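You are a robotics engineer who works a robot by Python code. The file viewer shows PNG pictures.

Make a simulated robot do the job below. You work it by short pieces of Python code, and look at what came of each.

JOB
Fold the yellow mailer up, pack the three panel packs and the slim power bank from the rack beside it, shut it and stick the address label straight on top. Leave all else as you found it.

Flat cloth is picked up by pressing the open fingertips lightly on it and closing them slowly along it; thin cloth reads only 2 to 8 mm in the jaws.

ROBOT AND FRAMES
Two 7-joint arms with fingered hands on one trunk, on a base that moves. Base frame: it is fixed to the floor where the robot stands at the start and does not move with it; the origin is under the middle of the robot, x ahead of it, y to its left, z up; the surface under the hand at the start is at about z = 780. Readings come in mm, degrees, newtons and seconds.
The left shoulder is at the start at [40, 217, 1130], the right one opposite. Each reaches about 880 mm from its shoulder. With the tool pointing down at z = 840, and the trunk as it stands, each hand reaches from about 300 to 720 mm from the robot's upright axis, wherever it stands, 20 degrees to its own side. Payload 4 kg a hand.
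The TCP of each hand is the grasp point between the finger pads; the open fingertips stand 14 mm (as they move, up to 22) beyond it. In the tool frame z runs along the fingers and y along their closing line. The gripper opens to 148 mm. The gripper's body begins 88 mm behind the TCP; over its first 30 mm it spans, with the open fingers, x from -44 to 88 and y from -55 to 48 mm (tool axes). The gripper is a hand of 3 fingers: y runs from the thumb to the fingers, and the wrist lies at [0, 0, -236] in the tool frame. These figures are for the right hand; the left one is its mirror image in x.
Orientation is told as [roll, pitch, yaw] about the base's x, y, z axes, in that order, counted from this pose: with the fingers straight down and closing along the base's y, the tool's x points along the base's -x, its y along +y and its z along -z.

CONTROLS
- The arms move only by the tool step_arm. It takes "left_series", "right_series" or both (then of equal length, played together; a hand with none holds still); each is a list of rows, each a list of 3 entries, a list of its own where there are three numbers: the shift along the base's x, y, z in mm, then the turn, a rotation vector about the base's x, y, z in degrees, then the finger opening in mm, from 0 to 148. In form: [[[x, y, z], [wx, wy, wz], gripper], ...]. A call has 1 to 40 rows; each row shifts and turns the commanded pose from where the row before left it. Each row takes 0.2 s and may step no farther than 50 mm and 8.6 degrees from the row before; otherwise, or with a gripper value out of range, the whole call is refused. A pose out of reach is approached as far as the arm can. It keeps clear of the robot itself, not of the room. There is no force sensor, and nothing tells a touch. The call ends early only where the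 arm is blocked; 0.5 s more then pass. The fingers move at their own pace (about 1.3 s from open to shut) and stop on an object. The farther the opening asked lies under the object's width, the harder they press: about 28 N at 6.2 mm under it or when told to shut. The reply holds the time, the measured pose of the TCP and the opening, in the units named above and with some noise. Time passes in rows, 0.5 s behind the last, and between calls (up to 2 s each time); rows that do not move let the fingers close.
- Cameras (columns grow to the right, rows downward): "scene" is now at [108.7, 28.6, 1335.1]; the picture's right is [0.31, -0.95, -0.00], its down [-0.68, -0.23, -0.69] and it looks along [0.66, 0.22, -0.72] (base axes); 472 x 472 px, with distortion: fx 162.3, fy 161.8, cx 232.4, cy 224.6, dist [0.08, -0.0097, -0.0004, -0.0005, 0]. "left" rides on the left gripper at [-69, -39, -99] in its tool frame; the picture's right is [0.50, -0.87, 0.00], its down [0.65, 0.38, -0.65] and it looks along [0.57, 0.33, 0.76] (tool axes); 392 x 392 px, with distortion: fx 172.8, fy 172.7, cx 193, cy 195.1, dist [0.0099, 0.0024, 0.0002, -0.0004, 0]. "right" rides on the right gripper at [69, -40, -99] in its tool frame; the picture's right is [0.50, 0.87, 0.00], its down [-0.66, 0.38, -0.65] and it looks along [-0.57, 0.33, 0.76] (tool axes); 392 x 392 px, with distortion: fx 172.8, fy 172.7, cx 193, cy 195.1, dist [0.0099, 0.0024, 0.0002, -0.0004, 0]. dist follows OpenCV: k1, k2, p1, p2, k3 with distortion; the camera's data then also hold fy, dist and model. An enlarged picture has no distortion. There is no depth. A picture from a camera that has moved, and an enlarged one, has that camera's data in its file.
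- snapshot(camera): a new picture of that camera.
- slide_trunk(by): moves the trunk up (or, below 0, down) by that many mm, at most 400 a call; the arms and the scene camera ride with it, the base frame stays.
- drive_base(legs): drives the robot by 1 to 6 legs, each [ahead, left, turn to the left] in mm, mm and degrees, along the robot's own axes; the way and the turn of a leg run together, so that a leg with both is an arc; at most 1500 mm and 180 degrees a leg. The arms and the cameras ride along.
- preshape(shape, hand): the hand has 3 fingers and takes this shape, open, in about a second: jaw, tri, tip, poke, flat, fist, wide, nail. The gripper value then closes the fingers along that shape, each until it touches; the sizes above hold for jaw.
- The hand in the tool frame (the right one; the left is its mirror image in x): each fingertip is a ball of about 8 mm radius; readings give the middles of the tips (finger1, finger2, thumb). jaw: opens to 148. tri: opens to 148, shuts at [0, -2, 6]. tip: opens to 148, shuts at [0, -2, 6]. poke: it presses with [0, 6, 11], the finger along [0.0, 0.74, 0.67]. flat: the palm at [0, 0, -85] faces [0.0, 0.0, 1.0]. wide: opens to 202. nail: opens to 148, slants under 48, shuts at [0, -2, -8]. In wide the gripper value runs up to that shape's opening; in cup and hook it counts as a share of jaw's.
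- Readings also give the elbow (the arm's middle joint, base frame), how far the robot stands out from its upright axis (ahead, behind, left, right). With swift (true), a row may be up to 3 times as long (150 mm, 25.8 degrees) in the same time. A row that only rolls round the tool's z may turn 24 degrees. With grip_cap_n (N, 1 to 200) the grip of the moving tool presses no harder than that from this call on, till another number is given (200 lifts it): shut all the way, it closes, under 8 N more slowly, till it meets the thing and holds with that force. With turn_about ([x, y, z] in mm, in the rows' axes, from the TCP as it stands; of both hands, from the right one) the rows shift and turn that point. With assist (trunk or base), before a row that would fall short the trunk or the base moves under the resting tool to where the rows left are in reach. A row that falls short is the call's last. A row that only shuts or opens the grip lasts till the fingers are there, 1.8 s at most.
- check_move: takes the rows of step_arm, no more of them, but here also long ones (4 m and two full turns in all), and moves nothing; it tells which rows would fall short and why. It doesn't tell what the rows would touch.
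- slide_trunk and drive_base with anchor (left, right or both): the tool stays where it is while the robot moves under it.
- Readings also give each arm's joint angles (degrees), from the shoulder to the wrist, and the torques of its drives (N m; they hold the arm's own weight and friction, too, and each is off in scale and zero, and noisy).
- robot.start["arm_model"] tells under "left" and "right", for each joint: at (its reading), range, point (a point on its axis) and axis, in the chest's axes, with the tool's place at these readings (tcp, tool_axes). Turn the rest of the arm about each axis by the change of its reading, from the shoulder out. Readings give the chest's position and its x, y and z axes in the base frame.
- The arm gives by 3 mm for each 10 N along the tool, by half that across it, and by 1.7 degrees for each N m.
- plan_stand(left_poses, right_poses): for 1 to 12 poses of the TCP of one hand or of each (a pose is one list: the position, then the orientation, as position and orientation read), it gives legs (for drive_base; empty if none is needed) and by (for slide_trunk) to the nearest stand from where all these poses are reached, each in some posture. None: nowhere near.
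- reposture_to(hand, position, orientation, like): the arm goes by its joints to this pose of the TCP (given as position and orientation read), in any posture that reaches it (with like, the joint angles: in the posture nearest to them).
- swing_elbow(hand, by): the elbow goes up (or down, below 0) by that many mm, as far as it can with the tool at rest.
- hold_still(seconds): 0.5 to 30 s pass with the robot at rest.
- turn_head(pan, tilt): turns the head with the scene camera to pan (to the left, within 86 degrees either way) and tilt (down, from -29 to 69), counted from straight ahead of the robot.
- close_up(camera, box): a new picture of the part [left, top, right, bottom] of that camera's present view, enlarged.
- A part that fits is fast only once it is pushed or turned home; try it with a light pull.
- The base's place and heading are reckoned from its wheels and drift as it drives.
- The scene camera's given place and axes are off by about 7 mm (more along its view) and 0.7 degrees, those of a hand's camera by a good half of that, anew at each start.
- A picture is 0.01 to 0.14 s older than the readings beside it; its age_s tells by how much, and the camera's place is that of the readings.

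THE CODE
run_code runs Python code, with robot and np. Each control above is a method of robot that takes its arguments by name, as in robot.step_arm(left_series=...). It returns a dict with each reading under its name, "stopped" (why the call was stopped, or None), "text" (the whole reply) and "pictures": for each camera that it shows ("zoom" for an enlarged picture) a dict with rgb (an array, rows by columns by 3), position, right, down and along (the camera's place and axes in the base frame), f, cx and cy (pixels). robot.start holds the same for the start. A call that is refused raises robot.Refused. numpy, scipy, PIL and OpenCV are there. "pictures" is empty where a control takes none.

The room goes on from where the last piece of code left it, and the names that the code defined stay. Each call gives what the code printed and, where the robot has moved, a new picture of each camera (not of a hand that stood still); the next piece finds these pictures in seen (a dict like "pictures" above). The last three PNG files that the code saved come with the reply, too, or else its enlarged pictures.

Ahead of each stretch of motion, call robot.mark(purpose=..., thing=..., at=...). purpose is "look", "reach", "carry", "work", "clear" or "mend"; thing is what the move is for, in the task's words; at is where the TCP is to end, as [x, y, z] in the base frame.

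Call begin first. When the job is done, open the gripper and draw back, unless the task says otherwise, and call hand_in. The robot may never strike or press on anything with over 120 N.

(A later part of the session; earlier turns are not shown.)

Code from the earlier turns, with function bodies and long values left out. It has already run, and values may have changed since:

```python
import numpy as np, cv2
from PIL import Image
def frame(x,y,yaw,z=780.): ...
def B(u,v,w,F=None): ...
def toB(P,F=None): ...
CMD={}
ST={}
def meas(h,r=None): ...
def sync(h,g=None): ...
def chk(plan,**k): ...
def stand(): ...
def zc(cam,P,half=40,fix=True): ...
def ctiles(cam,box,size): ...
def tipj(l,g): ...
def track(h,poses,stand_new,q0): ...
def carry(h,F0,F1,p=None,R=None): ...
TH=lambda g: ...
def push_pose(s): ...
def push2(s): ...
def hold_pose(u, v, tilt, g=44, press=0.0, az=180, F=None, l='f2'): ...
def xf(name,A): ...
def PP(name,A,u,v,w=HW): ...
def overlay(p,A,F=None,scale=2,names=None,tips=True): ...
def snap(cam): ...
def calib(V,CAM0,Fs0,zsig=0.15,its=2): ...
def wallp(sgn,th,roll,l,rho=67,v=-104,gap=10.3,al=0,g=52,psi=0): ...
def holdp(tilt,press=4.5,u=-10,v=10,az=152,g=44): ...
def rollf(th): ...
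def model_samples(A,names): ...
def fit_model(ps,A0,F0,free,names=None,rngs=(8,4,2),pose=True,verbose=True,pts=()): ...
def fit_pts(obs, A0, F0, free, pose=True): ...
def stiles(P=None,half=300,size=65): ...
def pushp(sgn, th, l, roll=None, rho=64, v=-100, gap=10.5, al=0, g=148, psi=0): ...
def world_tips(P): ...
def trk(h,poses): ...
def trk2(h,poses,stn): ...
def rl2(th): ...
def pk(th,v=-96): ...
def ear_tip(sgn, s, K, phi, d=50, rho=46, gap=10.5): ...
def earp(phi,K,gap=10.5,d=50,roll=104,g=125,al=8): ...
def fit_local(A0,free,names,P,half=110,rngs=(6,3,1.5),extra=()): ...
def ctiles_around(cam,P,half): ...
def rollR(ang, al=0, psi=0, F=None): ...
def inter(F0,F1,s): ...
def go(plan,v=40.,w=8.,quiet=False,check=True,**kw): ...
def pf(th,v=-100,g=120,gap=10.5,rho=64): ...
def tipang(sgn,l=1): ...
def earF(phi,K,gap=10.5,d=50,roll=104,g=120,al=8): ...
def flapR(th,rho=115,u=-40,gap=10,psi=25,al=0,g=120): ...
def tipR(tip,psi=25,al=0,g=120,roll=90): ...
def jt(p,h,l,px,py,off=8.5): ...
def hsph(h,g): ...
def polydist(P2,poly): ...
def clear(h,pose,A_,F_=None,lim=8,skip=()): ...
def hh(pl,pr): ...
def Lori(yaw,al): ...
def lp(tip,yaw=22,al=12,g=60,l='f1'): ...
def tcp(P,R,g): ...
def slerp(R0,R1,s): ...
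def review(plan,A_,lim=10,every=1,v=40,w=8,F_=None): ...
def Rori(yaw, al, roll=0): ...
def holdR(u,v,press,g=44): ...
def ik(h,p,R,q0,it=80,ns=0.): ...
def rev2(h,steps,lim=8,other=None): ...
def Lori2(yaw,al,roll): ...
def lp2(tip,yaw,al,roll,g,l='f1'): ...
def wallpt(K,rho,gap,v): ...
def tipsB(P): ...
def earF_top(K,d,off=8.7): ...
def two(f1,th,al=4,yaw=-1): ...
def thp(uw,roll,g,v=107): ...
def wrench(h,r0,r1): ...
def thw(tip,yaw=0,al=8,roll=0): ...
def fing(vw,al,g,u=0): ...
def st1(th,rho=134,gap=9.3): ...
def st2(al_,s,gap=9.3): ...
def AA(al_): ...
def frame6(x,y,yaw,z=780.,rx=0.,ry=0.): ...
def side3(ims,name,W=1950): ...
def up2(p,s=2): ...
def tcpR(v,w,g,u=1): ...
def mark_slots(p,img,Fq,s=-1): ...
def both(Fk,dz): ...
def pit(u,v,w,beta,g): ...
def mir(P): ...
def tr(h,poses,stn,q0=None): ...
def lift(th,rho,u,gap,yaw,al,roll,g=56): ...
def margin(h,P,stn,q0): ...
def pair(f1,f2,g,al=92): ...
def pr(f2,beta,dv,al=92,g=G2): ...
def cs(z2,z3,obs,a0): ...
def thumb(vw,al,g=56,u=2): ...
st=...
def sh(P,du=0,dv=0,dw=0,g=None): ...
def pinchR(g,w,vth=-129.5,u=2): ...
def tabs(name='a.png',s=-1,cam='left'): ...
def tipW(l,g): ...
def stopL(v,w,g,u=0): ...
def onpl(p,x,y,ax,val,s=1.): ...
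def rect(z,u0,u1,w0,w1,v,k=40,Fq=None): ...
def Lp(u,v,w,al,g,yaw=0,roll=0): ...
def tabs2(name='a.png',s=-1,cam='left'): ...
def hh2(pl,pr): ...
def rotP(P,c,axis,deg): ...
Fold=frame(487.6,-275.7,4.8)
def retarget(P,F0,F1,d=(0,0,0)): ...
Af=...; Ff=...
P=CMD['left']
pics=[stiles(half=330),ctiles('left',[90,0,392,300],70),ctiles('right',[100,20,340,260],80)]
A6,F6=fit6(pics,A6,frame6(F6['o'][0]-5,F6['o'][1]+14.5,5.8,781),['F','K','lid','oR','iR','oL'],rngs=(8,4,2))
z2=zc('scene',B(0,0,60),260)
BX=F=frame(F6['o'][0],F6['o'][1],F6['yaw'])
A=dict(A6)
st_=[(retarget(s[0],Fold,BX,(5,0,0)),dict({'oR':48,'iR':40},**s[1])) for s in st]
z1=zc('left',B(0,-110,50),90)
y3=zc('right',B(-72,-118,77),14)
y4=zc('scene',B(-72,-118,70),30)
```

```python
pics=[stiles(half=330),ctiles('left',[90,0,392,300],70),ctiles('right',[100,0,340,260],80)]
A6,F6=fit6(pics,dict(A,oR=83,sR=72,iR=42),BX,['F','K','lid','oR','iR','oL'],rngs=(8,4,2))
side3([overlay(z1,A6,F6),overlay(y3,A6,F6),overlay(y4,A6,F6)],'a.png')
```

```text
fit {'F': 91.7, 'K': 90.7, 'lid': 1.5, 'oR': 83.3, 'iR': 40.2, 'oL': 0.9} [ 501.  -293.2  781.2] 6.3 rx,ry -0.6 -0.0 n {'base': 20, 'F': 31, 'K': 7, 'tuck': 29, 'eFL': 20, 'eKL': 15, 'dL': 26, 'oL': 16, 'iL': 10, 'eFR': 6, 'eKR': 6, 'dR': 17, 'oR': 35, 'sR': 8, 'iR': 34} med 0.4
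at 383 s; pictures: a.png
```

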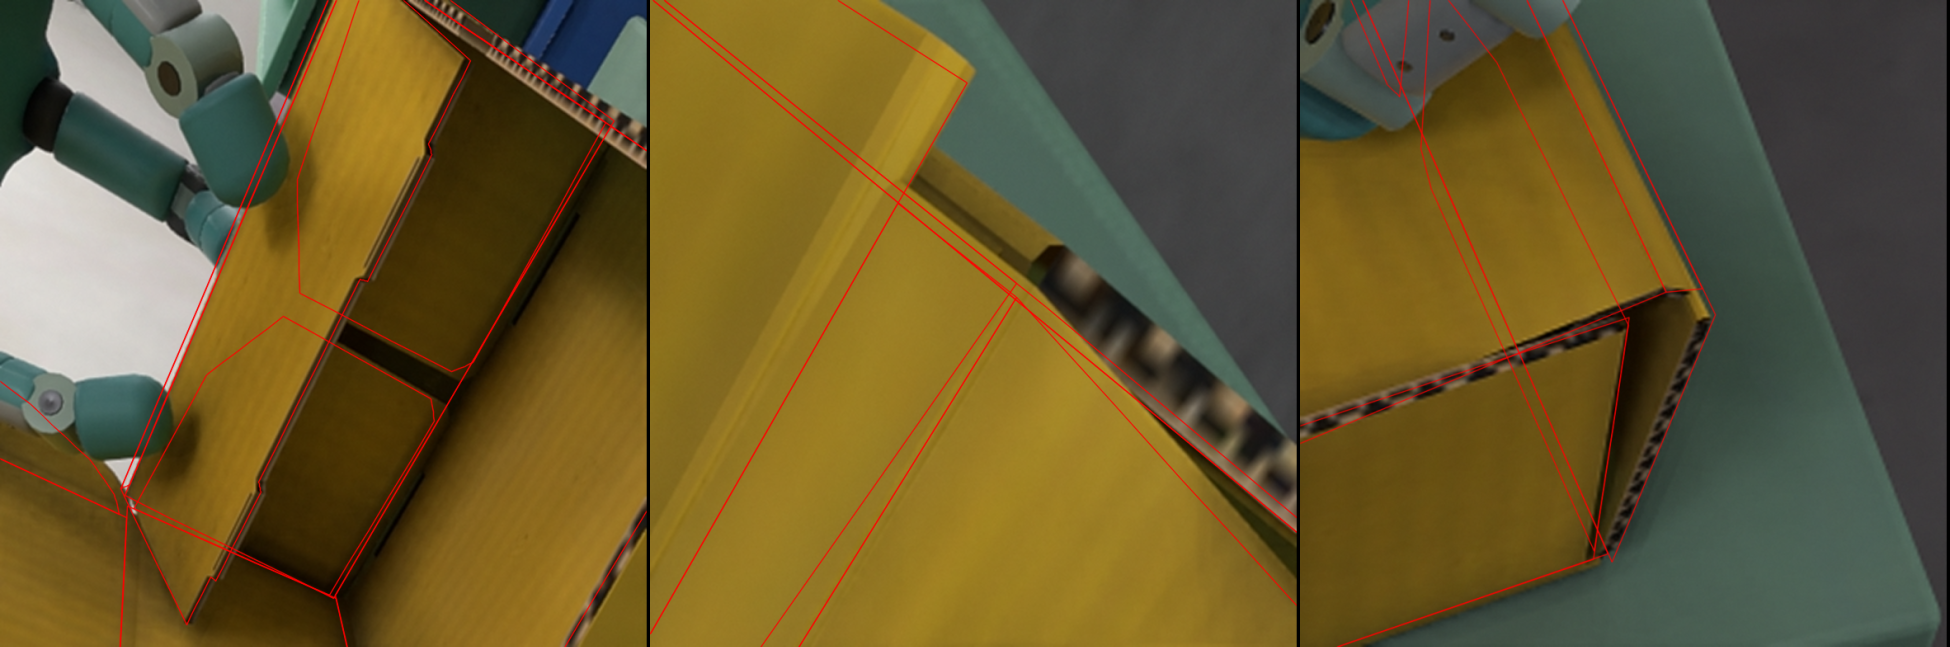

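```python
BX=F=frame(500.9,-292.5,6.3)
st_=[(retarget(s[0],Fold,BX,(6,0,0)),s[1]) for s in st]
go([{'right':sh(s[0],0,2.5,-1)} for s in st_[8:]],v=14)
z1=zc('left',B(0,-110,40),90); y3=zc('right',B(-72,-118,77),12); y4=zc('scene',B(-72,-118,70),30)
side3([up2(z1),up2(y3),up2(y4)],'a.png')
y1=zc('left',B(-74,-118,77),6); Image.fromarray(up2(y1)).save('b.png')
```

```text
t 385.6 stopped: None | base [103.5, -272.4, -0.3] chest z 1135.1
  left box [ -1.5 109.4  71.6] err [1.4 2.8 5.6] rot err [-0.2 -0.4  0.3] gap 172.1 wide q [  67.   60. -111.  111.    5.   37.   88.]
     tips(box) [[-1.7, 98.5, 164.5], [85.0, 117.2, 26.8], [-82.4, 119.3, 24.2]]
  right box [  6.6 -92.2  39.1] err [-1.4 -0.7  0.1] rot err [ 0.4 -0.3 -0.1] gap 55.8 jaw q [  77.   31.  -89.  118. -138.  109.  135.]
     tips(box) [[-24.4, -74.1, 32.5], [37.6, -74.2, 33.0], [6.6, -127.4, 33.2]]
at 386 s; pictures: scene, right, a.png, b.png
```

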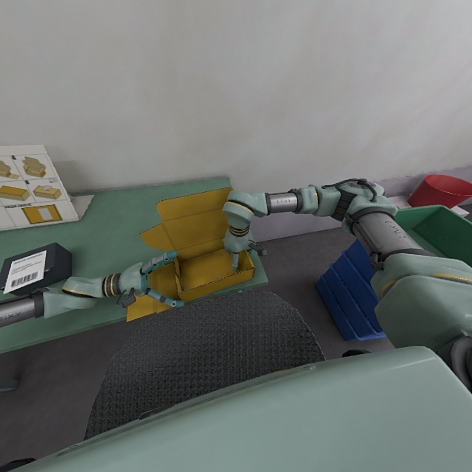

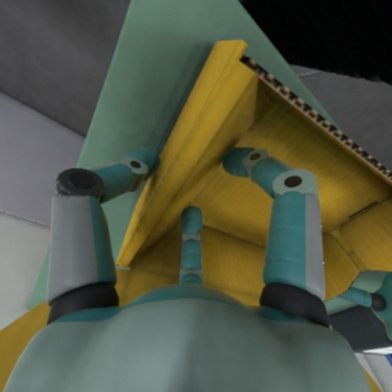

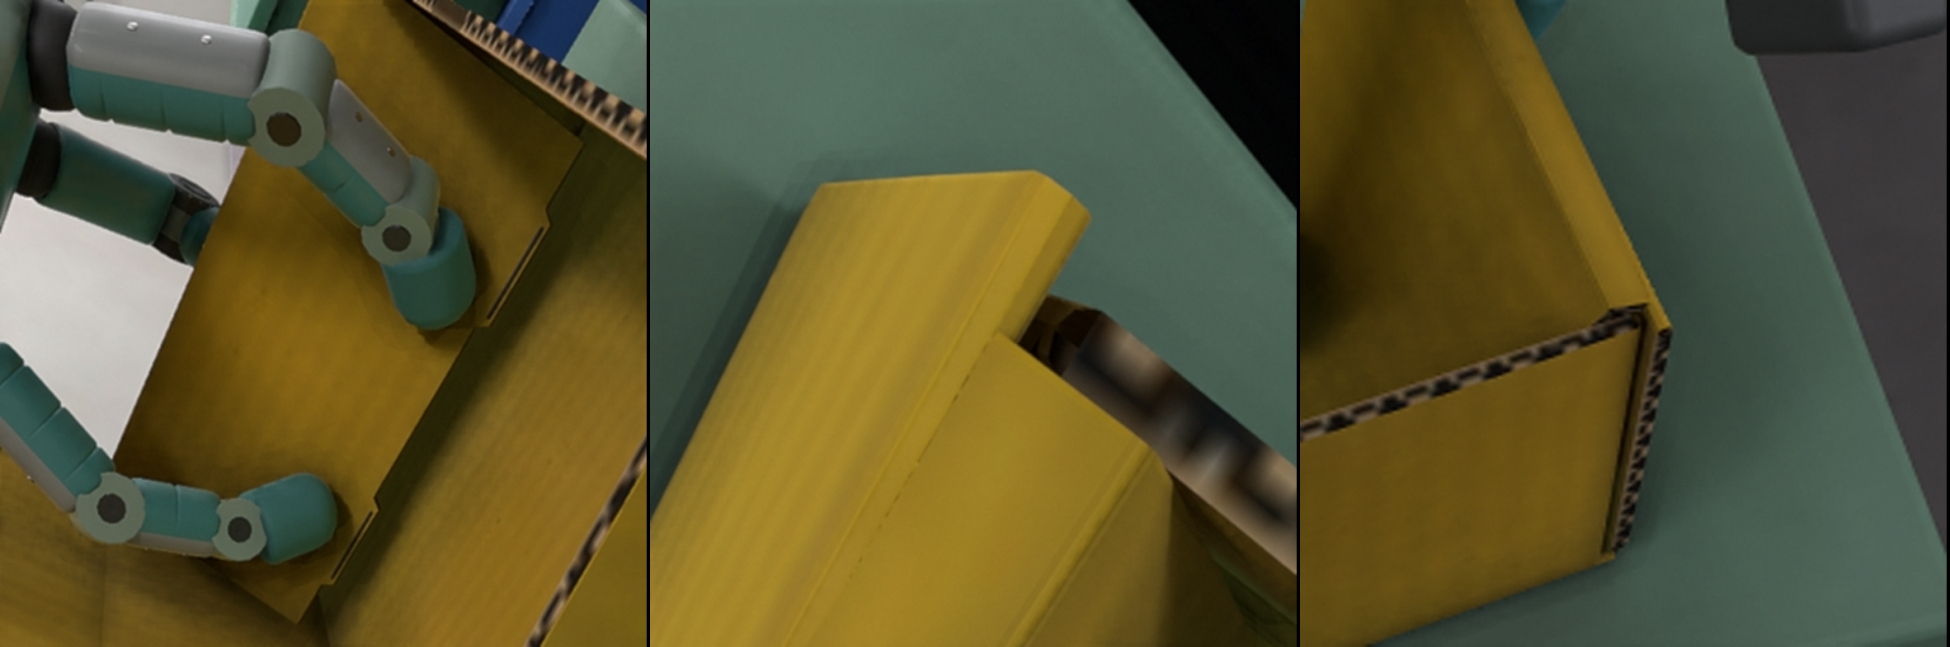

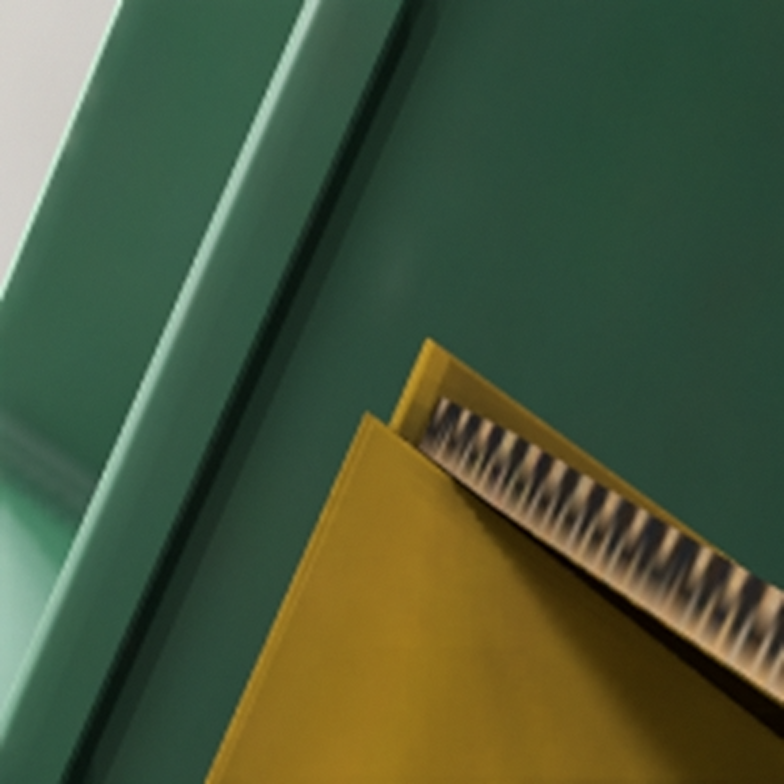

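```python
for nm,x,y,v in (('outer',428,338,-120.2),('outer',391,425,-120.2),('inner',368,411,-114.2),('inner',207,784,-114.2)):
    print(nm,np.round(onpl(y1,x,y,1,v,2),2))
print(toB(y1['position']))
```

```text
outer [ -77.  -120.2   76.3]
outer [ -73.  -120.2   76.2]
inner [ -72.9 -114.2   78.4]
inner [ -55.1 -114.2   78.4]
[-73.6 205.5 124.1]
at 386 s; pictures: none, as the robot has not moved
```

```python
PR=rotP(pinchR(18,25,-127.5,13),(13,-117,26),(1,0,0),4)
robot.mark(purpose='work',thing='tabs of the right side wall over their slots',at=PR[0].tolist())
go([{'right':pinchR(30,27,-127.5,11),'n':4,'ramp':True},{'right':PR,'n':4,'ramp':True}],grip_cap_n=13)
zs=tabs(); 
y1=zc('left',B(-74,-118,77),6); y3=zc('right',B(-72,-118,77),12); z1=zc('left',B(0,-110,40),90)
side3([up2(y1),up2(y3),up2(z1)],'b.png')
```

```text
t 387.6 stopped: None | base [103.4, -272.3, -0.3] chest z 1134.7
  left box [ -1.6 109.4  71.6] err [1.3 2.8 5.6] rot err [-0.2 -0.5  0.5] gap 172.2 wide q [  67.   60. -110.  111.    5.   37.   88.]
     tips(box) [[-1.9, 98.4, 164.5], [85.9, 117.2, 25.3], [-82.5, 119.1, 24.1]]
  right box [  10.2 -108.2   33.1] err [-2.8  2.7  1.7] rot err [ 0.1  0.2 -0. ] gap 26.6 jaw q [  75.   36.  -87.  117. -135.  105.  131.]
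     tips(box) [[3.9, -101.1, 33.5], [17.2, -101.5, 34.3], [10.5, -125.4, 28.4]]
at 388 s; pictures: scene, right, a.png, b.png
```

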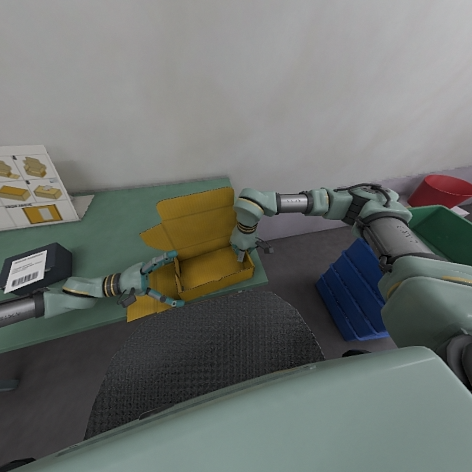

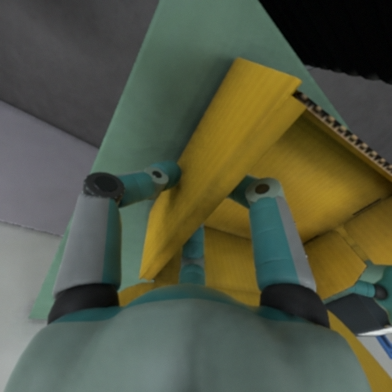

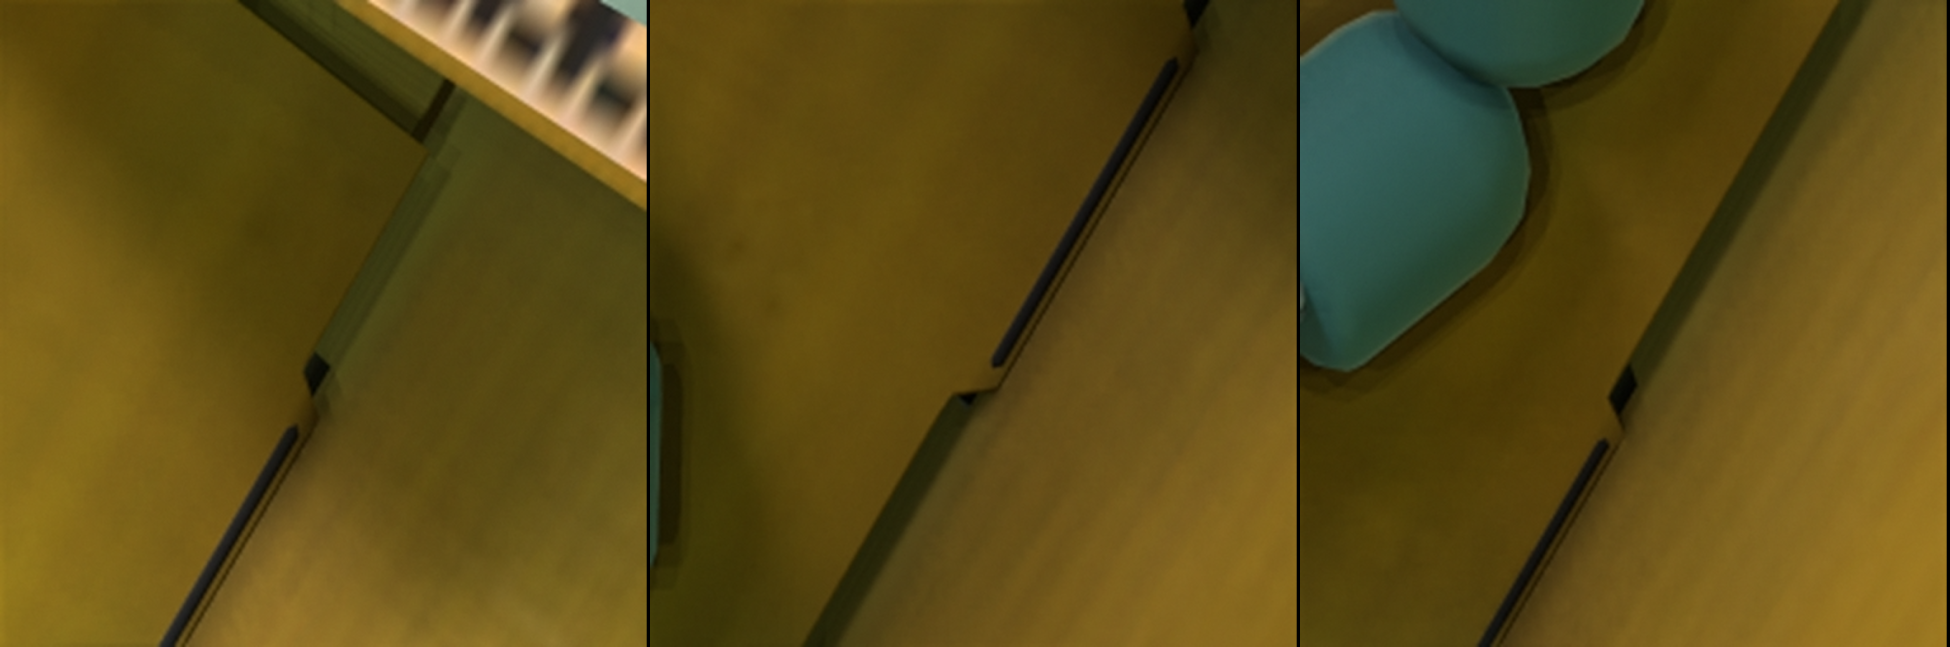

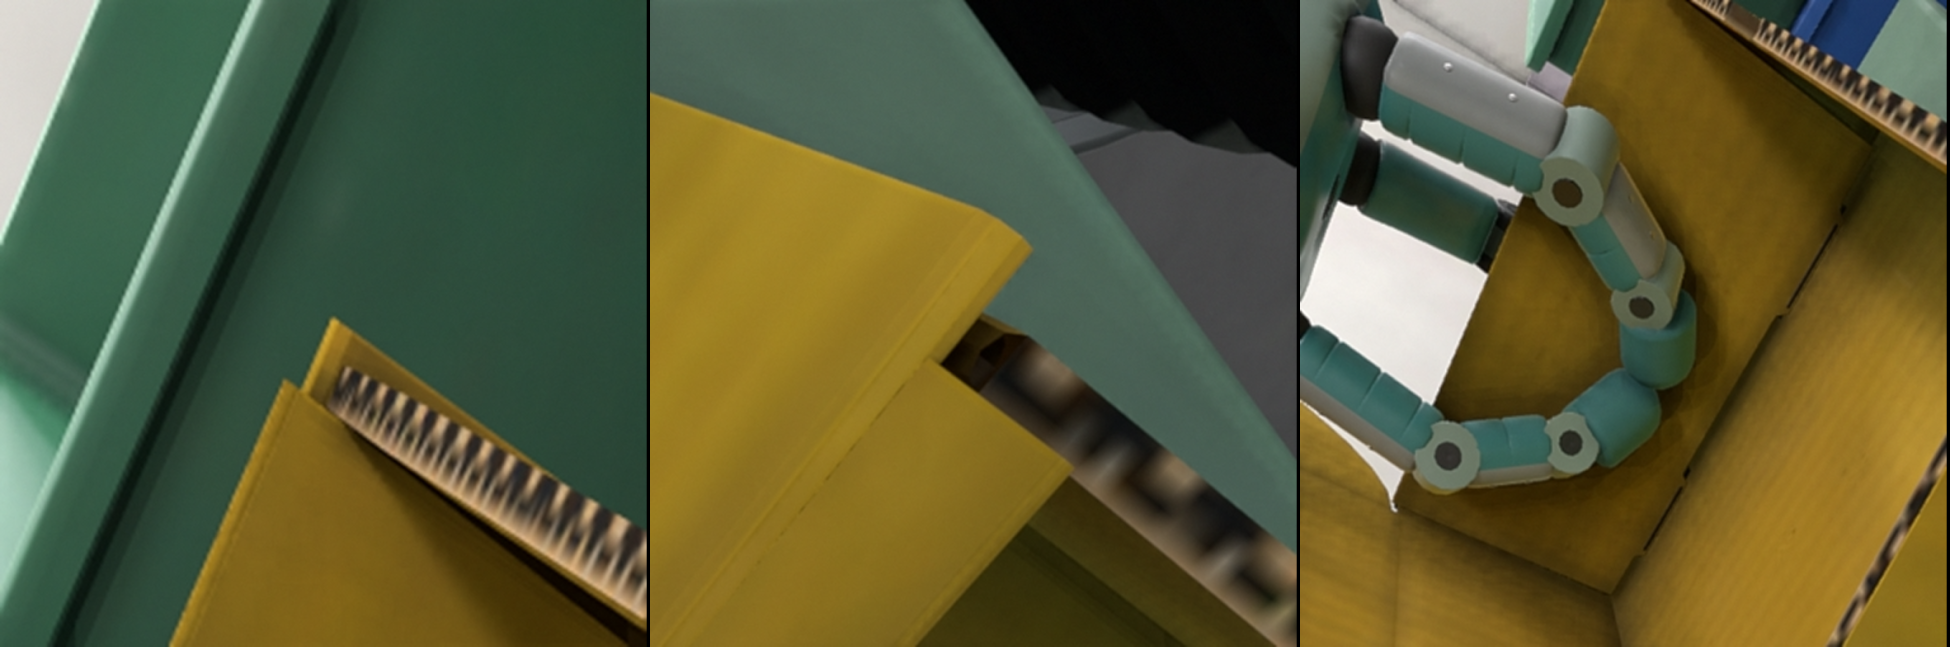

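```python
go([{'right':sh(PR,0,1,0,14),'n':4}],grip_cap_n=17)
zs=tabs()
```

```text
t 388.5 stopped: None | base [103.5, -272.4, -0.3] chest z 1134.7
  left box [ -1.4 109.   71.5] err [1.4 2.4 5.5] rot err [-0.2 -0.4  0.5] gap 172.1 wide q [  67.   60. -110.  111.    5.   37.   88.]
     tips(box) [[-1.6, 98.0, 164.4], [85.9, 116.8, 25.0], [-82.4, 118.6, 24.1]]
  right box [  11.  -109.8   32.8] err [-2.   0.1  1.4] rot err [ 0.5  0.1 -0. ] gap 23.2 jaw q [  75.   36.  -87.  117. -135.  104.  131.]
     tips(box) [[5.4, -104.7, 33.7], [17.0, -104.3, 33.5], [11.1, -124.1, 28.9]]
at 389 s; pictures: scene, right, a.png
```

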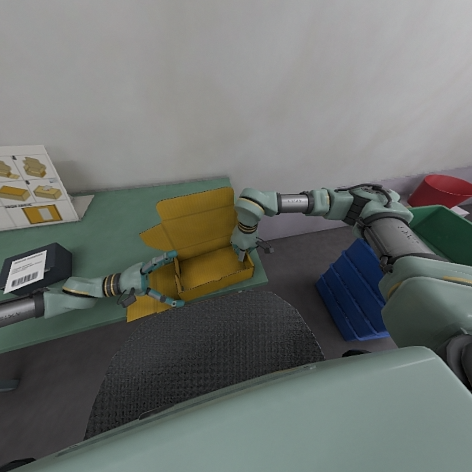

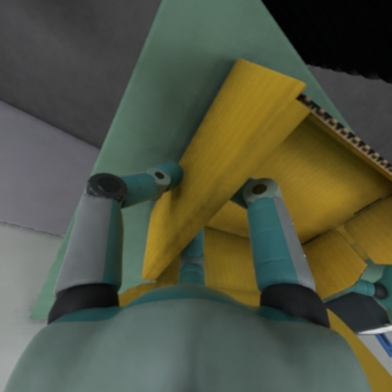

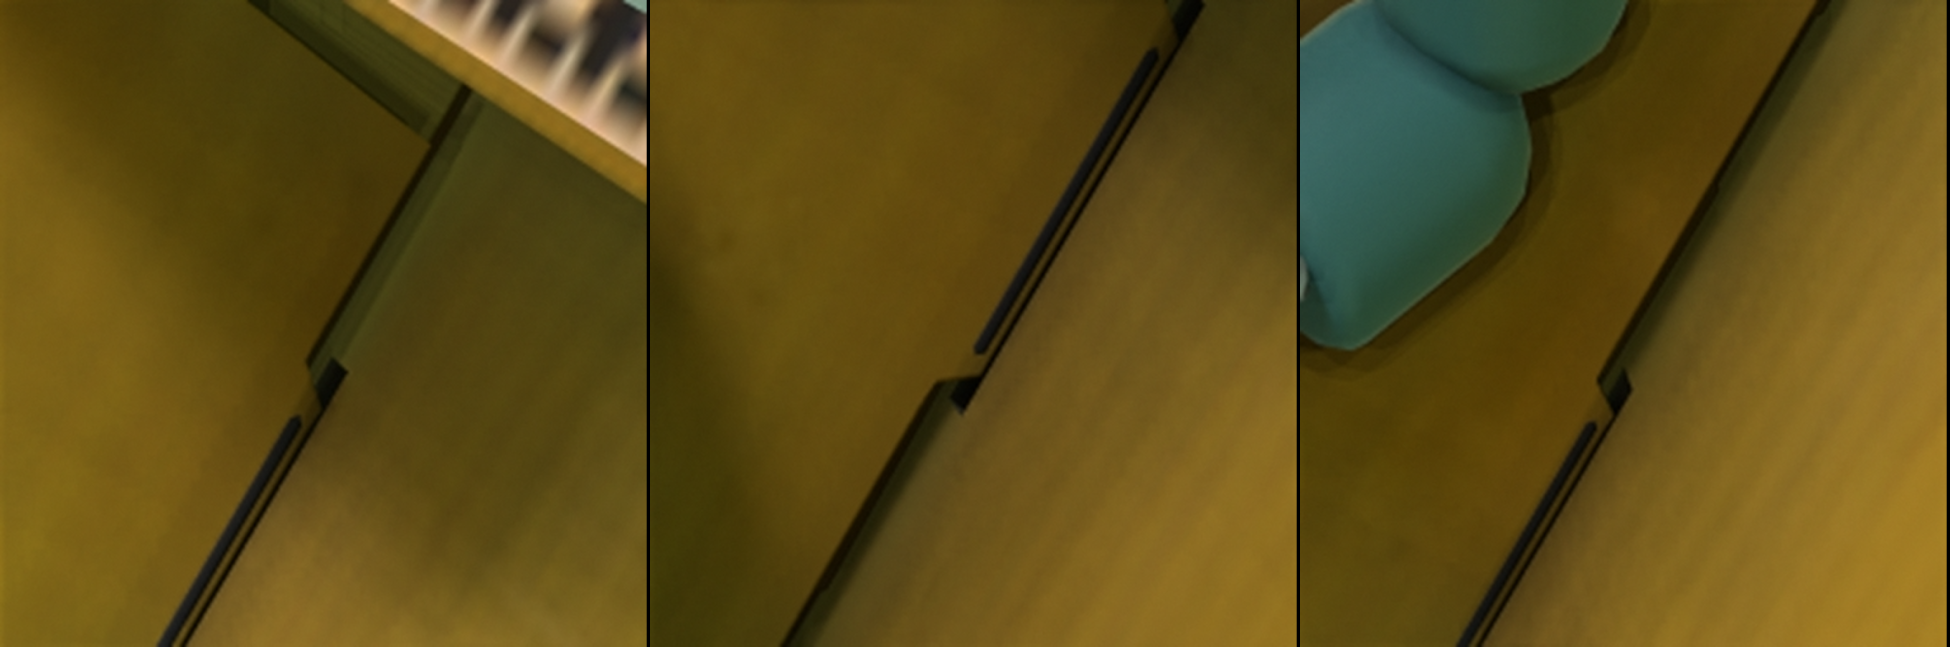

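```python
pics=[stiles(half=330),ctiles('left',[90,0,392,300],70),ctiles('right',[100,0,340,260],80)]
A6,F6=fit6(pics,dict(A,oR=91,sR=70,iR=110),BX,['F','K','lid','oR','oL'],rngs=(6,3,2))
BX=F=frame(F6['o'][0],F6['o'][1],F6['yaw']); A=dict(A6,oL=0)
y3=zc('right',B(-66,-116,77),12); Image.fromarray(overlay(y3,A,BX,names=['oR','sR','F'])).save('a.png')
PRm=(*meas('right'),12.)
best=[]
for u in (-68,-64):
 for yaw in (0,10,20):
  for al in (25,35,45):
    for roll in (0,15,30,45):
        R=Lori2(yaw,al,roll); T=np.array([R@tipj(l,0) for l in ('f1','f2','th')])@BX['R']; lo=T[:,2]<T[:,2].min()+0.5
        P=(B(*(np.array([u,-114.5,88.])-T[lo].mean(0))),R,0.)
        d=hh2(P,PRm)
        if d[0]>2 and not clear('left',P,A,BX,2,skip=('iR','sR','oR')): best.append((d,u,yaw,al,roll,P))
best.sort(key=lambda x:-(x[0][0]-0.25*x[2]+0.2*x[3]))
for b in best[:10]:
    ok,q,e=track('left',[CMD['left'][:2],b[5][:2]],stand(),ST['left_joint angles'])[-1]
    print(' ',round(b[0][0]),b[0][1:],b[1:5],tipsB(b[5]),ok,np.round(q))
```

```text
fit {'F': 91.2, 'K': 91.1, 'lid': 0.8, 'oR': 88.3, 'oL': -0.3} [ 502.6 -288.8  781.5] 7.4 rx,ry -0.0 0.3 n {'base': 21, 'F': 28, 'K': 6, 'lid': 2, 'tuck': 29, 'eFL': 12, 'eKL': 8, 'dL': 21, 'oL': 14, 'sL': 1, 'iL': 10, 'eFR': 4, 'eKR': 6, 'dR': 11, 'oR': 23, 'sR': 10, 'iR': 14} med 0.39
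  8 ('f1.m', 'f1.p') (-68, 10, 45, 15) [[-68, -115, 88], [-70, -124, 97], [-81, -119, 91]] True [  80.   16. -101.  131.   56.  -67.  150.]
  10 ('f2.m', 'cam') (-68, 20, 45, 15) [[-68, -114, 88], [-68, -125, 97], [-80, -121, 91]] True [ 69.  13. -91. 134.  59. -90. 161.]
  11 ('f1.d', 'f1.p') (-68, 20, 35, 15) [[-68, -114, 88], [-69, -123, 99], [-80, -121, 91]] True [ 53.  17. -84. 137.  46. -87. 149.]
  4 ('f2.m', 'palm') (-68, 0, 45, 30) [[-68, -114, 88], [-68, -124, 98], [-80, -119, 93]] True [  86.   17. -106.  127.   58.  -49.  149.]
  8 ('f1.d', 'f1.p') (-64, 20, 45, 15) [[-64, -114, 88], [-64, -125, 97], [-76, -121, 91]] True [ 70.  13. -92. 134.  59. -88. 160.]
  2 ('f1.m', 'f1.p') (-68, 0, 45, 15) [[-68, -114, 88], [-72, -124, 97], [-81, -117, 91]] True [  92.   15. -112.  128.   52.  -43.  141.]
  6 ('f1.m', 'f1.p') (-68, 10, 35, 15) [[-68, -115, 88], [-70, -123, 99], [-81, -119, 91]] True [ 66.  21. -93. 134.  45. -65. 142.]
  4 ('f1.m', 'f1.p') (-64, 10, 45, 15) [[-64, -115, 88], [-66, -124, 97], [-77, -119, 91]] True [  80.   16. -101.  131.   56.  -66.  150.]
  8 ('f2.m', 'palm') (-68, 10, 25, 30) [[-68, -114, 88], [-67, -120, 101], [-79, -119, 94]] True [ 47.  25. -79. 133.  39. -59. 139.]
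  10 ('f1.m', 'f1.m') (-68, 20, 25, 15) [[-68, -115, 88], [-69, -121, 100], [-80, -121, 91]] True [ 38.  20. -75. 137.  32. -76. 132.]
at 389 s; pictures: a.png
```

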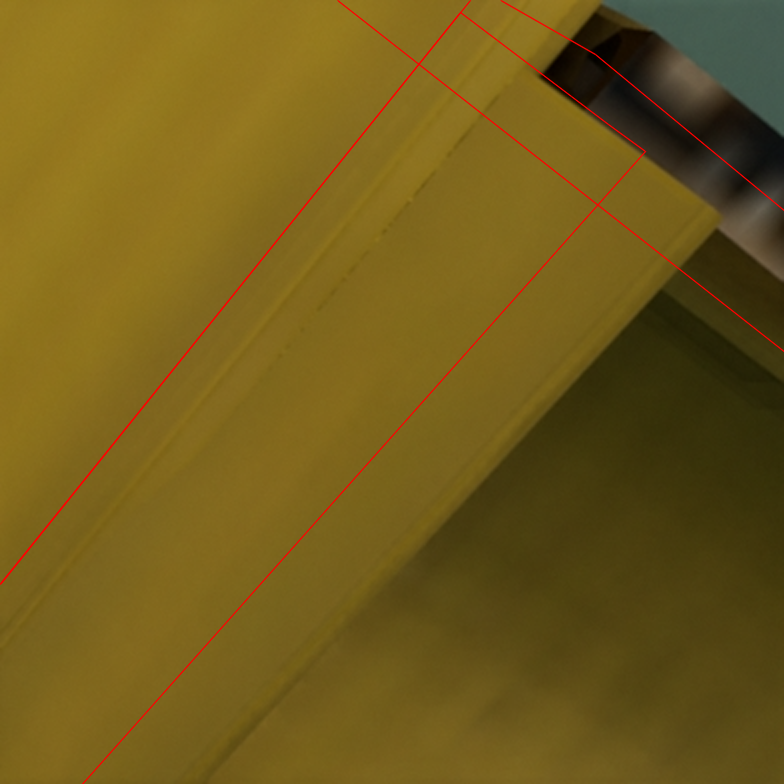

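```python
def ridgeL(u,v,w,yaw=15,al=45,roll=15):
    R=Lori2(yaw,al,roll); return (B(u,v,w)-R@tipj('f1',0),R,0.)
P=CMD['left']
W=[(P[0],P[1],202.),sh(P,0,34,14,202),Lp(-4,146,125,14,130),Lp(-12,115,150,25,50,3,5),Lp(-45,0,135,38,0,10,12),ridgeL(-68,-100,112),ridgeL(-67,-114.5,97)]
rev2('left',[(w,{}) for w in W],other=PRm)
robot.mark(purpose='reach',thing='ridge of the right side wall',at=W[-1][0].tolist())
go([{'left':W[0]},{'left':W[0]}],quiet=True,grip_cap_n=28)
go([{'left':w,'ramp':True} for w in W[1:-1]]+[{'left':W[-1],'n':2}])
def ridgepics(name='a.png'):
    zs=[zc('right',B(-66,-116,82),22),zc('scene',B(-70,-116,80),22),zc('left',B(-66,-116,82),22)]
    side3([up2(z) for z in zs],name); return zs
zs=ridgepics()
```

```text
[-3, 103, 66]  [64, 59, -108, 109, 1, 38, 91] hh 181 {} f1.d/eKL:4 f1.d/K:4 f1.tip/table:6 f1.tip/K:6 f1.tip/eKL:6 f1.d/table:8
   [-3, 137, 80]  [65, 64, -106, 109, -5, 43, 95] hh 217 {} 
   [-4, 146, 125]  [76, 70, -110, 120, -11, 32, 114] hh 207 {} 
   [-12, 115, 150]  [103, 64, -131, 132, -17, 11, 146] hh 177 {} 
   [-45, 0, 135] NO [106, 33, -131, 142, 15, -37, 169] hh 71 {} 
   [-74, -101, 120]  [93, 13, -110, 136, 50, -65, 170] hh 17 {} 
   [-73, -116, 105]  [87, 12, -106, 133, 52, -69, 165] hh 7 {} 
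Traceback (most recent call last):
  File "code198", line 9, in <module>
    go([{'left':w,'ramp':True} for w in W[1:-1]]+[{'left':W[-1],'n':2}])
    ~~^^^^^^^^^^^^^^^^^^^^^^^^^^^^^^^^^^^^^^^^^^^^^^^^^^^^^^^^^^^^^^^^^^
  File "code66", line 6, in go
    if 'every row is in reach' not in t: raise RuntimeError('not moved: '+short(t))
                                         ^^^^^^^^^^^^^^^^^^^^^^^^^^^^^^^^^^^^^^^^^^
RuntimeError: not moved: left hand would fall short: row 11, 12, 13, 14 (row 11: the arm would meet the other arm; short by 30.0 mm and 3.0 degrees; another posture of the arm reaches the last pose; with assist the robot looks for a place from which the rows are in reach)
at 390 s; pictures: scene, left
```

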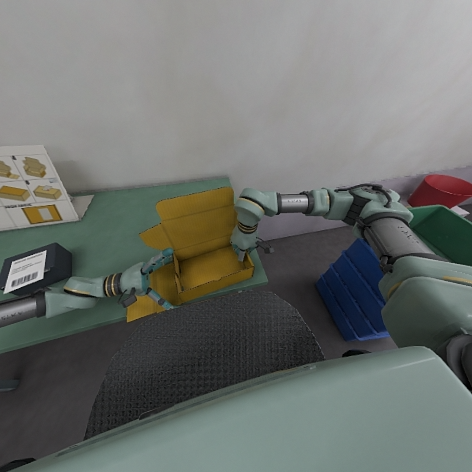

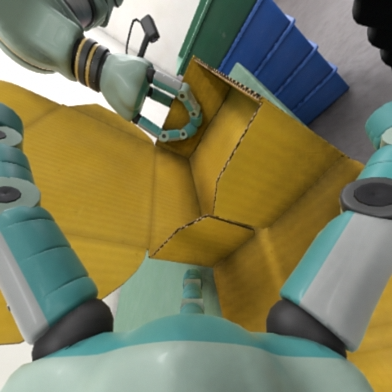

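```python
W=[sh(P,0,34,14,202),Lp(-4,146,125,14,130),Lp(-8,115,145,25,40,0,5),Lp(-25,15,125,38,0,3,12)]
rev2('left',[(w,{}) for w in W],other=PRm)
go([{'left':w,'ramp':True} for w in W]+[{'left':W[-1],'n':2}])
for args in ((15,45,15),(10,35,15),(20,35,15),(20,25,15),(10,45,15),(10,25,30),(20,15,15)):
    for u in (-67,):
        print(args,u,end=' '); chk([{'left':ridgeL(u,-95,110,*args)},{'left':ridgeL(u,-114.5,96,*args)},{'left':ridgeL(u,-114.5,76,*args),'n':3}])
```

```text
[-3, 137, 80]  [67, 64, -109, 110, -2, 43, 93] hh 217 {} 
   [-4, 146, 125]  [78, 70, -112, 120, -9, 32, 112] hh 207 {} 
   [-8, 115, 145]  [102, 63, -131, 129, -16, 16, 142] hh 178 {} 
   [-25, 15, 125]  [109, 35, -136, 135, 6, -17, 162] hh 83 {} 
t 392.5 stopped: None | base [103.4, -272.4, -0.3] chest z 1133.9
  left box [-23.   14.8 130.9] err [ 2.  -0.2  5.9] rot err [-0.4 -0.7  0.1] gap 93.4 wide q [ 107.   38. -131.  137.   21.  -20.  147.]
     tips(box) [[-10.2, -19.4, 166.6], [13.7, 32.8, 100.3], [-79.0, 17.3, 112.0]]
  right box [   8.1 -114.7   34. ] err [-0.6 -1.2  2.6] rot err [ 0.6 -0.   0. ] gap 22.4 jaw q [  75.   36.  -86.  117. -135.  104.  131.]
     tips(box) [[3.8, -109.2, 34.2], [14.2, -108.6, 35.7], [8.0, -129.0, 30.0]]
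(15, 45, 15) -67 8 rows: every row is in reach
left fingertips at the last pose, as now bent (base frame): [[474.0, -442.0, 901.0], [472.0, -379.0, 841.0], [393.0, -427.0, 855.0]]
(10, 35, 15) -67 7 rows: every row is in reach
left fingertips at the last pose, as now bent (base frame): [[468.0, -437.0, 907.0], [476.0, -385.0, 838.0], [392.0, -423.0, 854.0]]
(20, 35, 15) -67 8 rows: every row is in reach
left fingertips at the last pose, as now bent (base frame): [[473.0, -434.0, 907.0], [471.0, -381.0, 838.0], [395.0, -433.0, 854.0]]
(20, 25, 15) -67 7 rows: every row is in reach
left fingertips at the last pose, as now bent (base frame): [[469.0, -427.0, 912.0], [473.0, -385.0, 836.0], [396.0, -435.0, 853.0]]
(10, 45, 15) -67 8 rows: every row is in reach
left fingertips at the last pose, as now bent (base frame): [[470.0, -444.0, 901.0], [475.0, -381.0, 842.0], [392.0, -422.0, 855.0]]
(10, 25, 30) -67 8 rows: every row is in reach
left fingertips at the last pose, as now bent (base frame): [[478.0, -424.0, 909.0], [467.0, -389.0, 830.0], [395.0, -431.0, 868.0]]
(20, 15, 15) -67 8 rows: every row is in reach
left fingertips at the last pose, as now bent (base frame): [[465.0, -419.0, 915.0], [475.0, -390.0, 834.0], [398.0, -436.0, 853.0]]
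at 393 s; pictures: scene, left
```

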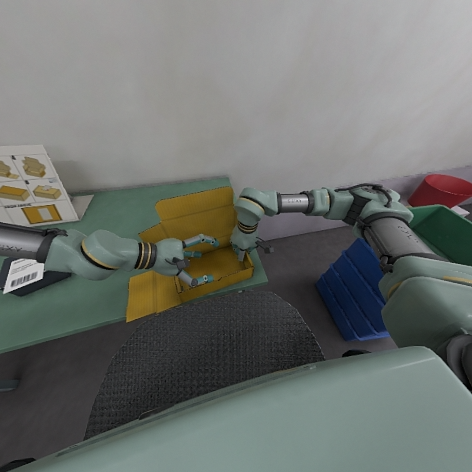

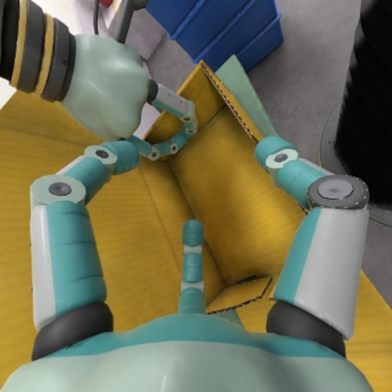

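```python
go([{'left':ridgeL(-62,-50,112),'n':7}])
print(ST['left_finger_gap'])
```

```text
t 396.6 stopped: None | base [103.5, -272.4, -0.3] chest z 1135.5
  left box [-65.4 -51.5 125.9] err [ 2.2 -0.3  5.7] rot err [ 0.  -0.7  0.1] gap 0.0 wide q [  94.   22. -111.  144.   48.  -66.  168.]
     tips(box) [[-61.4, -59.6, 124.6], [-61.3, -51.2, 118.8], [-70.2, -55.6, 121.1]]
  right box [   8.1 -114.7   34. ] err [-0.6 -1.2  2.6] rot err [ 0.6 -0.   0. ] gap 21.3 jaw q [  75.   36.  -87.  117. -135.  104.  131.]
     tips(box) [[3.8, -109.2, 34.2], [14.6, -108.3, 33.4], [8.3, -129.2, 28.9]]
0.0
at 397 s; pictures: scene, left
```

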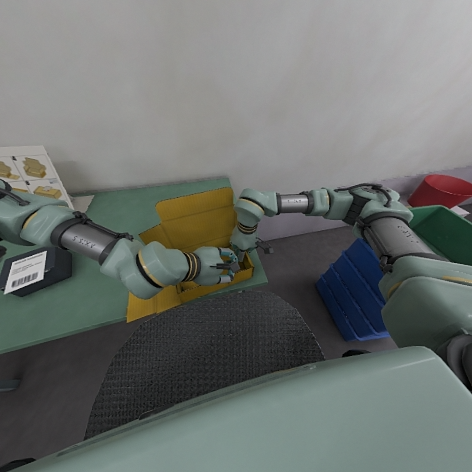

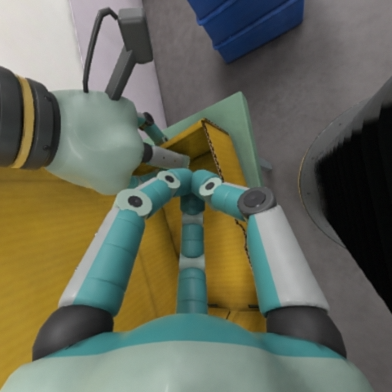

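```python
sync('left',0.)
def ridgeL(u,v,w,yaw=15,al=45,roll=15):
    R=Lori2(yaw,al,roll); return (B(u-4.1,v-0.3,w+7.1),R,0.)
go([{'left':ridgeL(-67,-100,105),'n':2},{'left':ridgeL(-68,-114.5,94),'n':2}])
def ridgepics(name='a.png'):
    zs=[zc('right',B(-66,-116,82),22),zc('scene',B(-70,-116,80),22),zc('left',B(-66,-116,82),22)]
    side3([up2(z) for z in zs],name); return zs
zs=ridgepics()
print(hh2((*meas('left'),0.),(*meas('right'),12.)))
```

```text
t 398.8 stopped: None | base [103.5, -272.4, -0.3] chest z 1133.4
  left box [ -70.5 -112.3  101.8] err [1.6 2.5 0.7] rot err [-0.1 -0.1  0. ] gap 0.0 wide q [ 79.  14. -99. 135.  56. -76. 160.]
     tips(box) [[-66.6, -120.4, 100.5], [-66.5, -112.1, 94.6], [-75.4, -116.4, 97.1]]
  right box [   8.3 -114.8   34.2] err [-0.4 -1.3  2.8] rot err [ 0.5 -0.2  0.1] gap 20.2 jaw q [  75.   36.  -87.  117. -135.  104.  131.]
     tips(box) [[3.6, -107.9, 33.8], [14.7, -108.4, 33.6], [9.2, -128.6, 28.7]]
(np.float64(9.576296333689925), 'f1.d', 'f1.p')
at 399 s; pictures: scene, left, a.png
```

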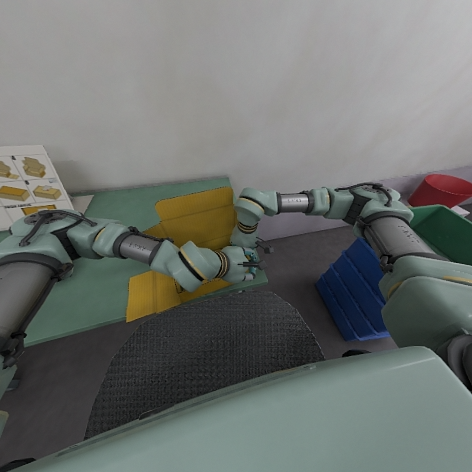

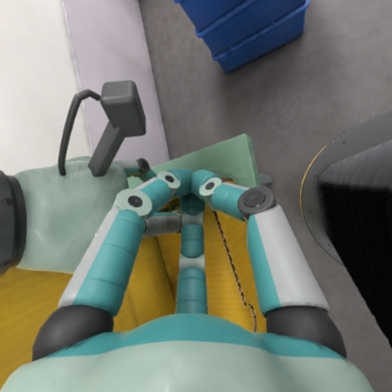

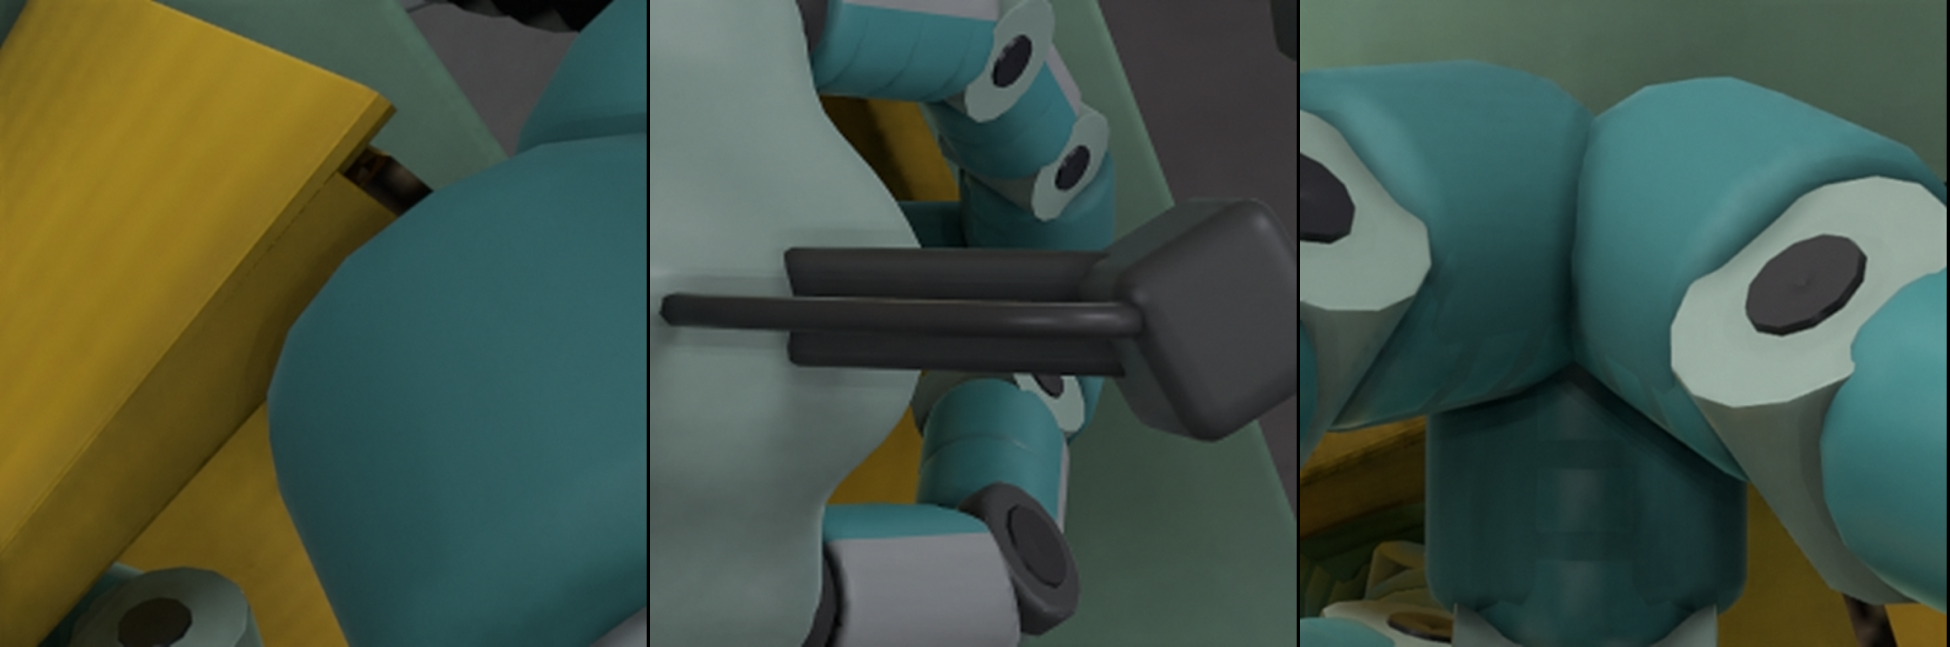

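```python
print(toB(snap('left')['position']),toB(snap('right')['position']))
def watch(name):
    zs=[zc('right',B(-72,-118,78),8),zc('left',B(-30,-113,3),25),zc('right',B(72,-117,78),12)]
    side3([np.clip(up2(z).astype(float)*1.4,0,255).astype(np.uint8) for z in zs],name); return zs
w0=watch('a.png')
```

```text
[-138.7  -99.   213.8] [ -68.6 -161.1  137.9]
at 399 s; pictures: a.png
```

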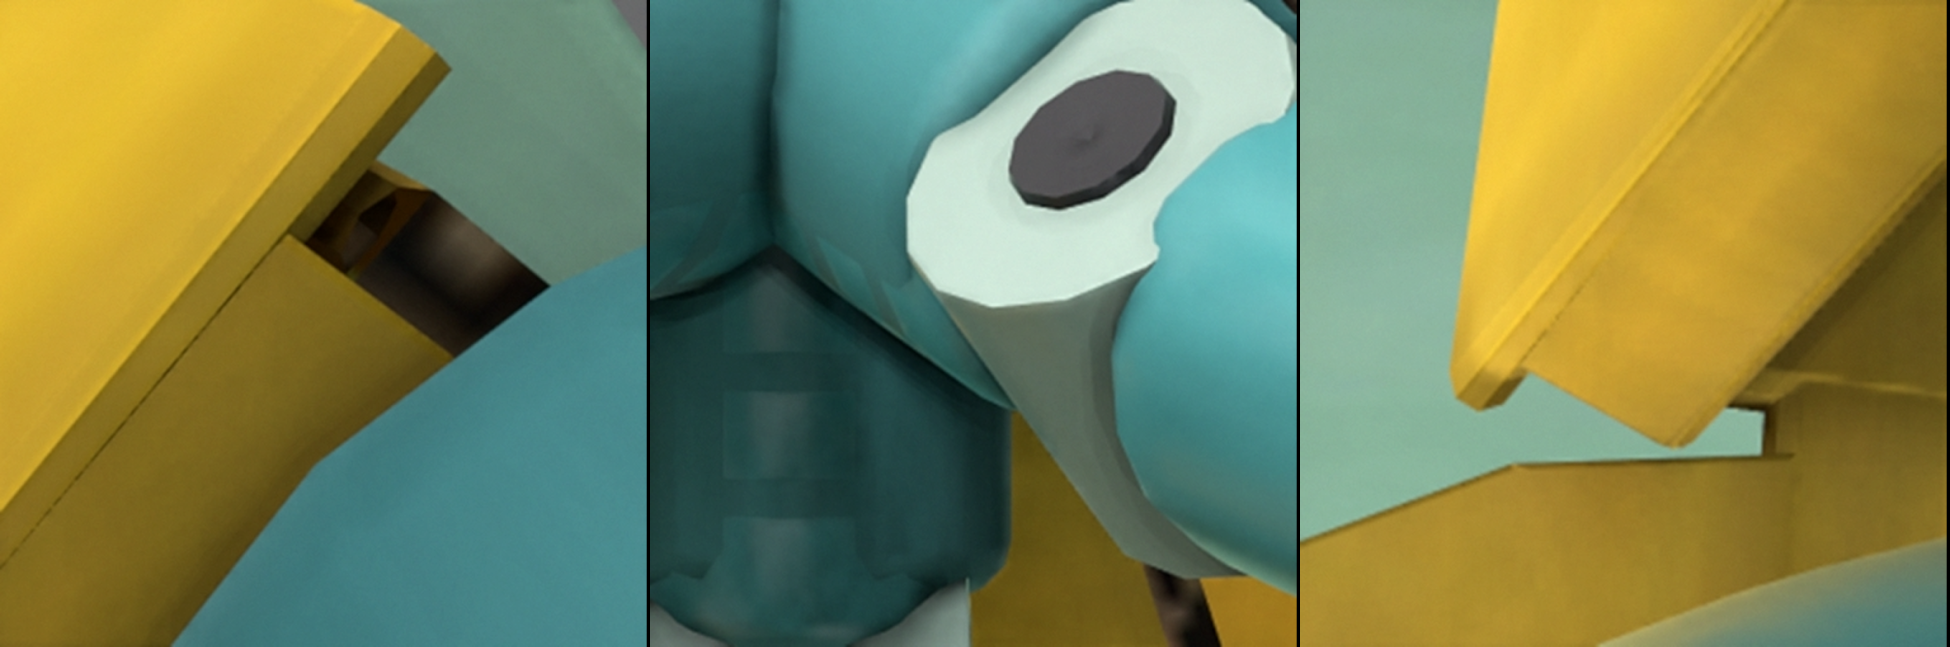

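```python
robot.mark(purpose='work',thing='press the ridge so the tabs sink into their slots',at=ridgeL(-68,-117.5,82)[0].tolist())
go([{'right':(None,None,None)}],grip_cap_n=8,quiet=True)
go([{'left':ridgeL(-68,-117,89)},{'left':ridgeL(-68,-117.5,82),'n':3}])
w1=watch('a.png')
```

```text
t 401.0 stopped: None | base [103.5, -272.4, -0.3] chest z 1134.3
  left box [ -73.  -117.2   94.1] err [-0.9  0.6  5. ] rot err [-0.5 -0.3 -0.1] gap 0.0 wide q [ 75.  14. -97. 134.  56. -79. 157.]
     tips(box) [[-69.1, -125.9, 94.1], [-68.6, -118.2, 87.3], [-77.9, -121.2, 89.4]]
  right box [   8.2 -114.5   34.1] err [-0.6 -1.   2.7] rot err [ 0.6 -0.2  0.1] gap 19.6 jaw q [  75.   36.  -87.  117. -135.  104.  131.]
     tips(box) [[2.0, -108.8, 33.4], [15.5, -108.2, 33.1], [7.7, -131.1, 28.0]]
at 401 s; pictures: scene, left, a.png
```

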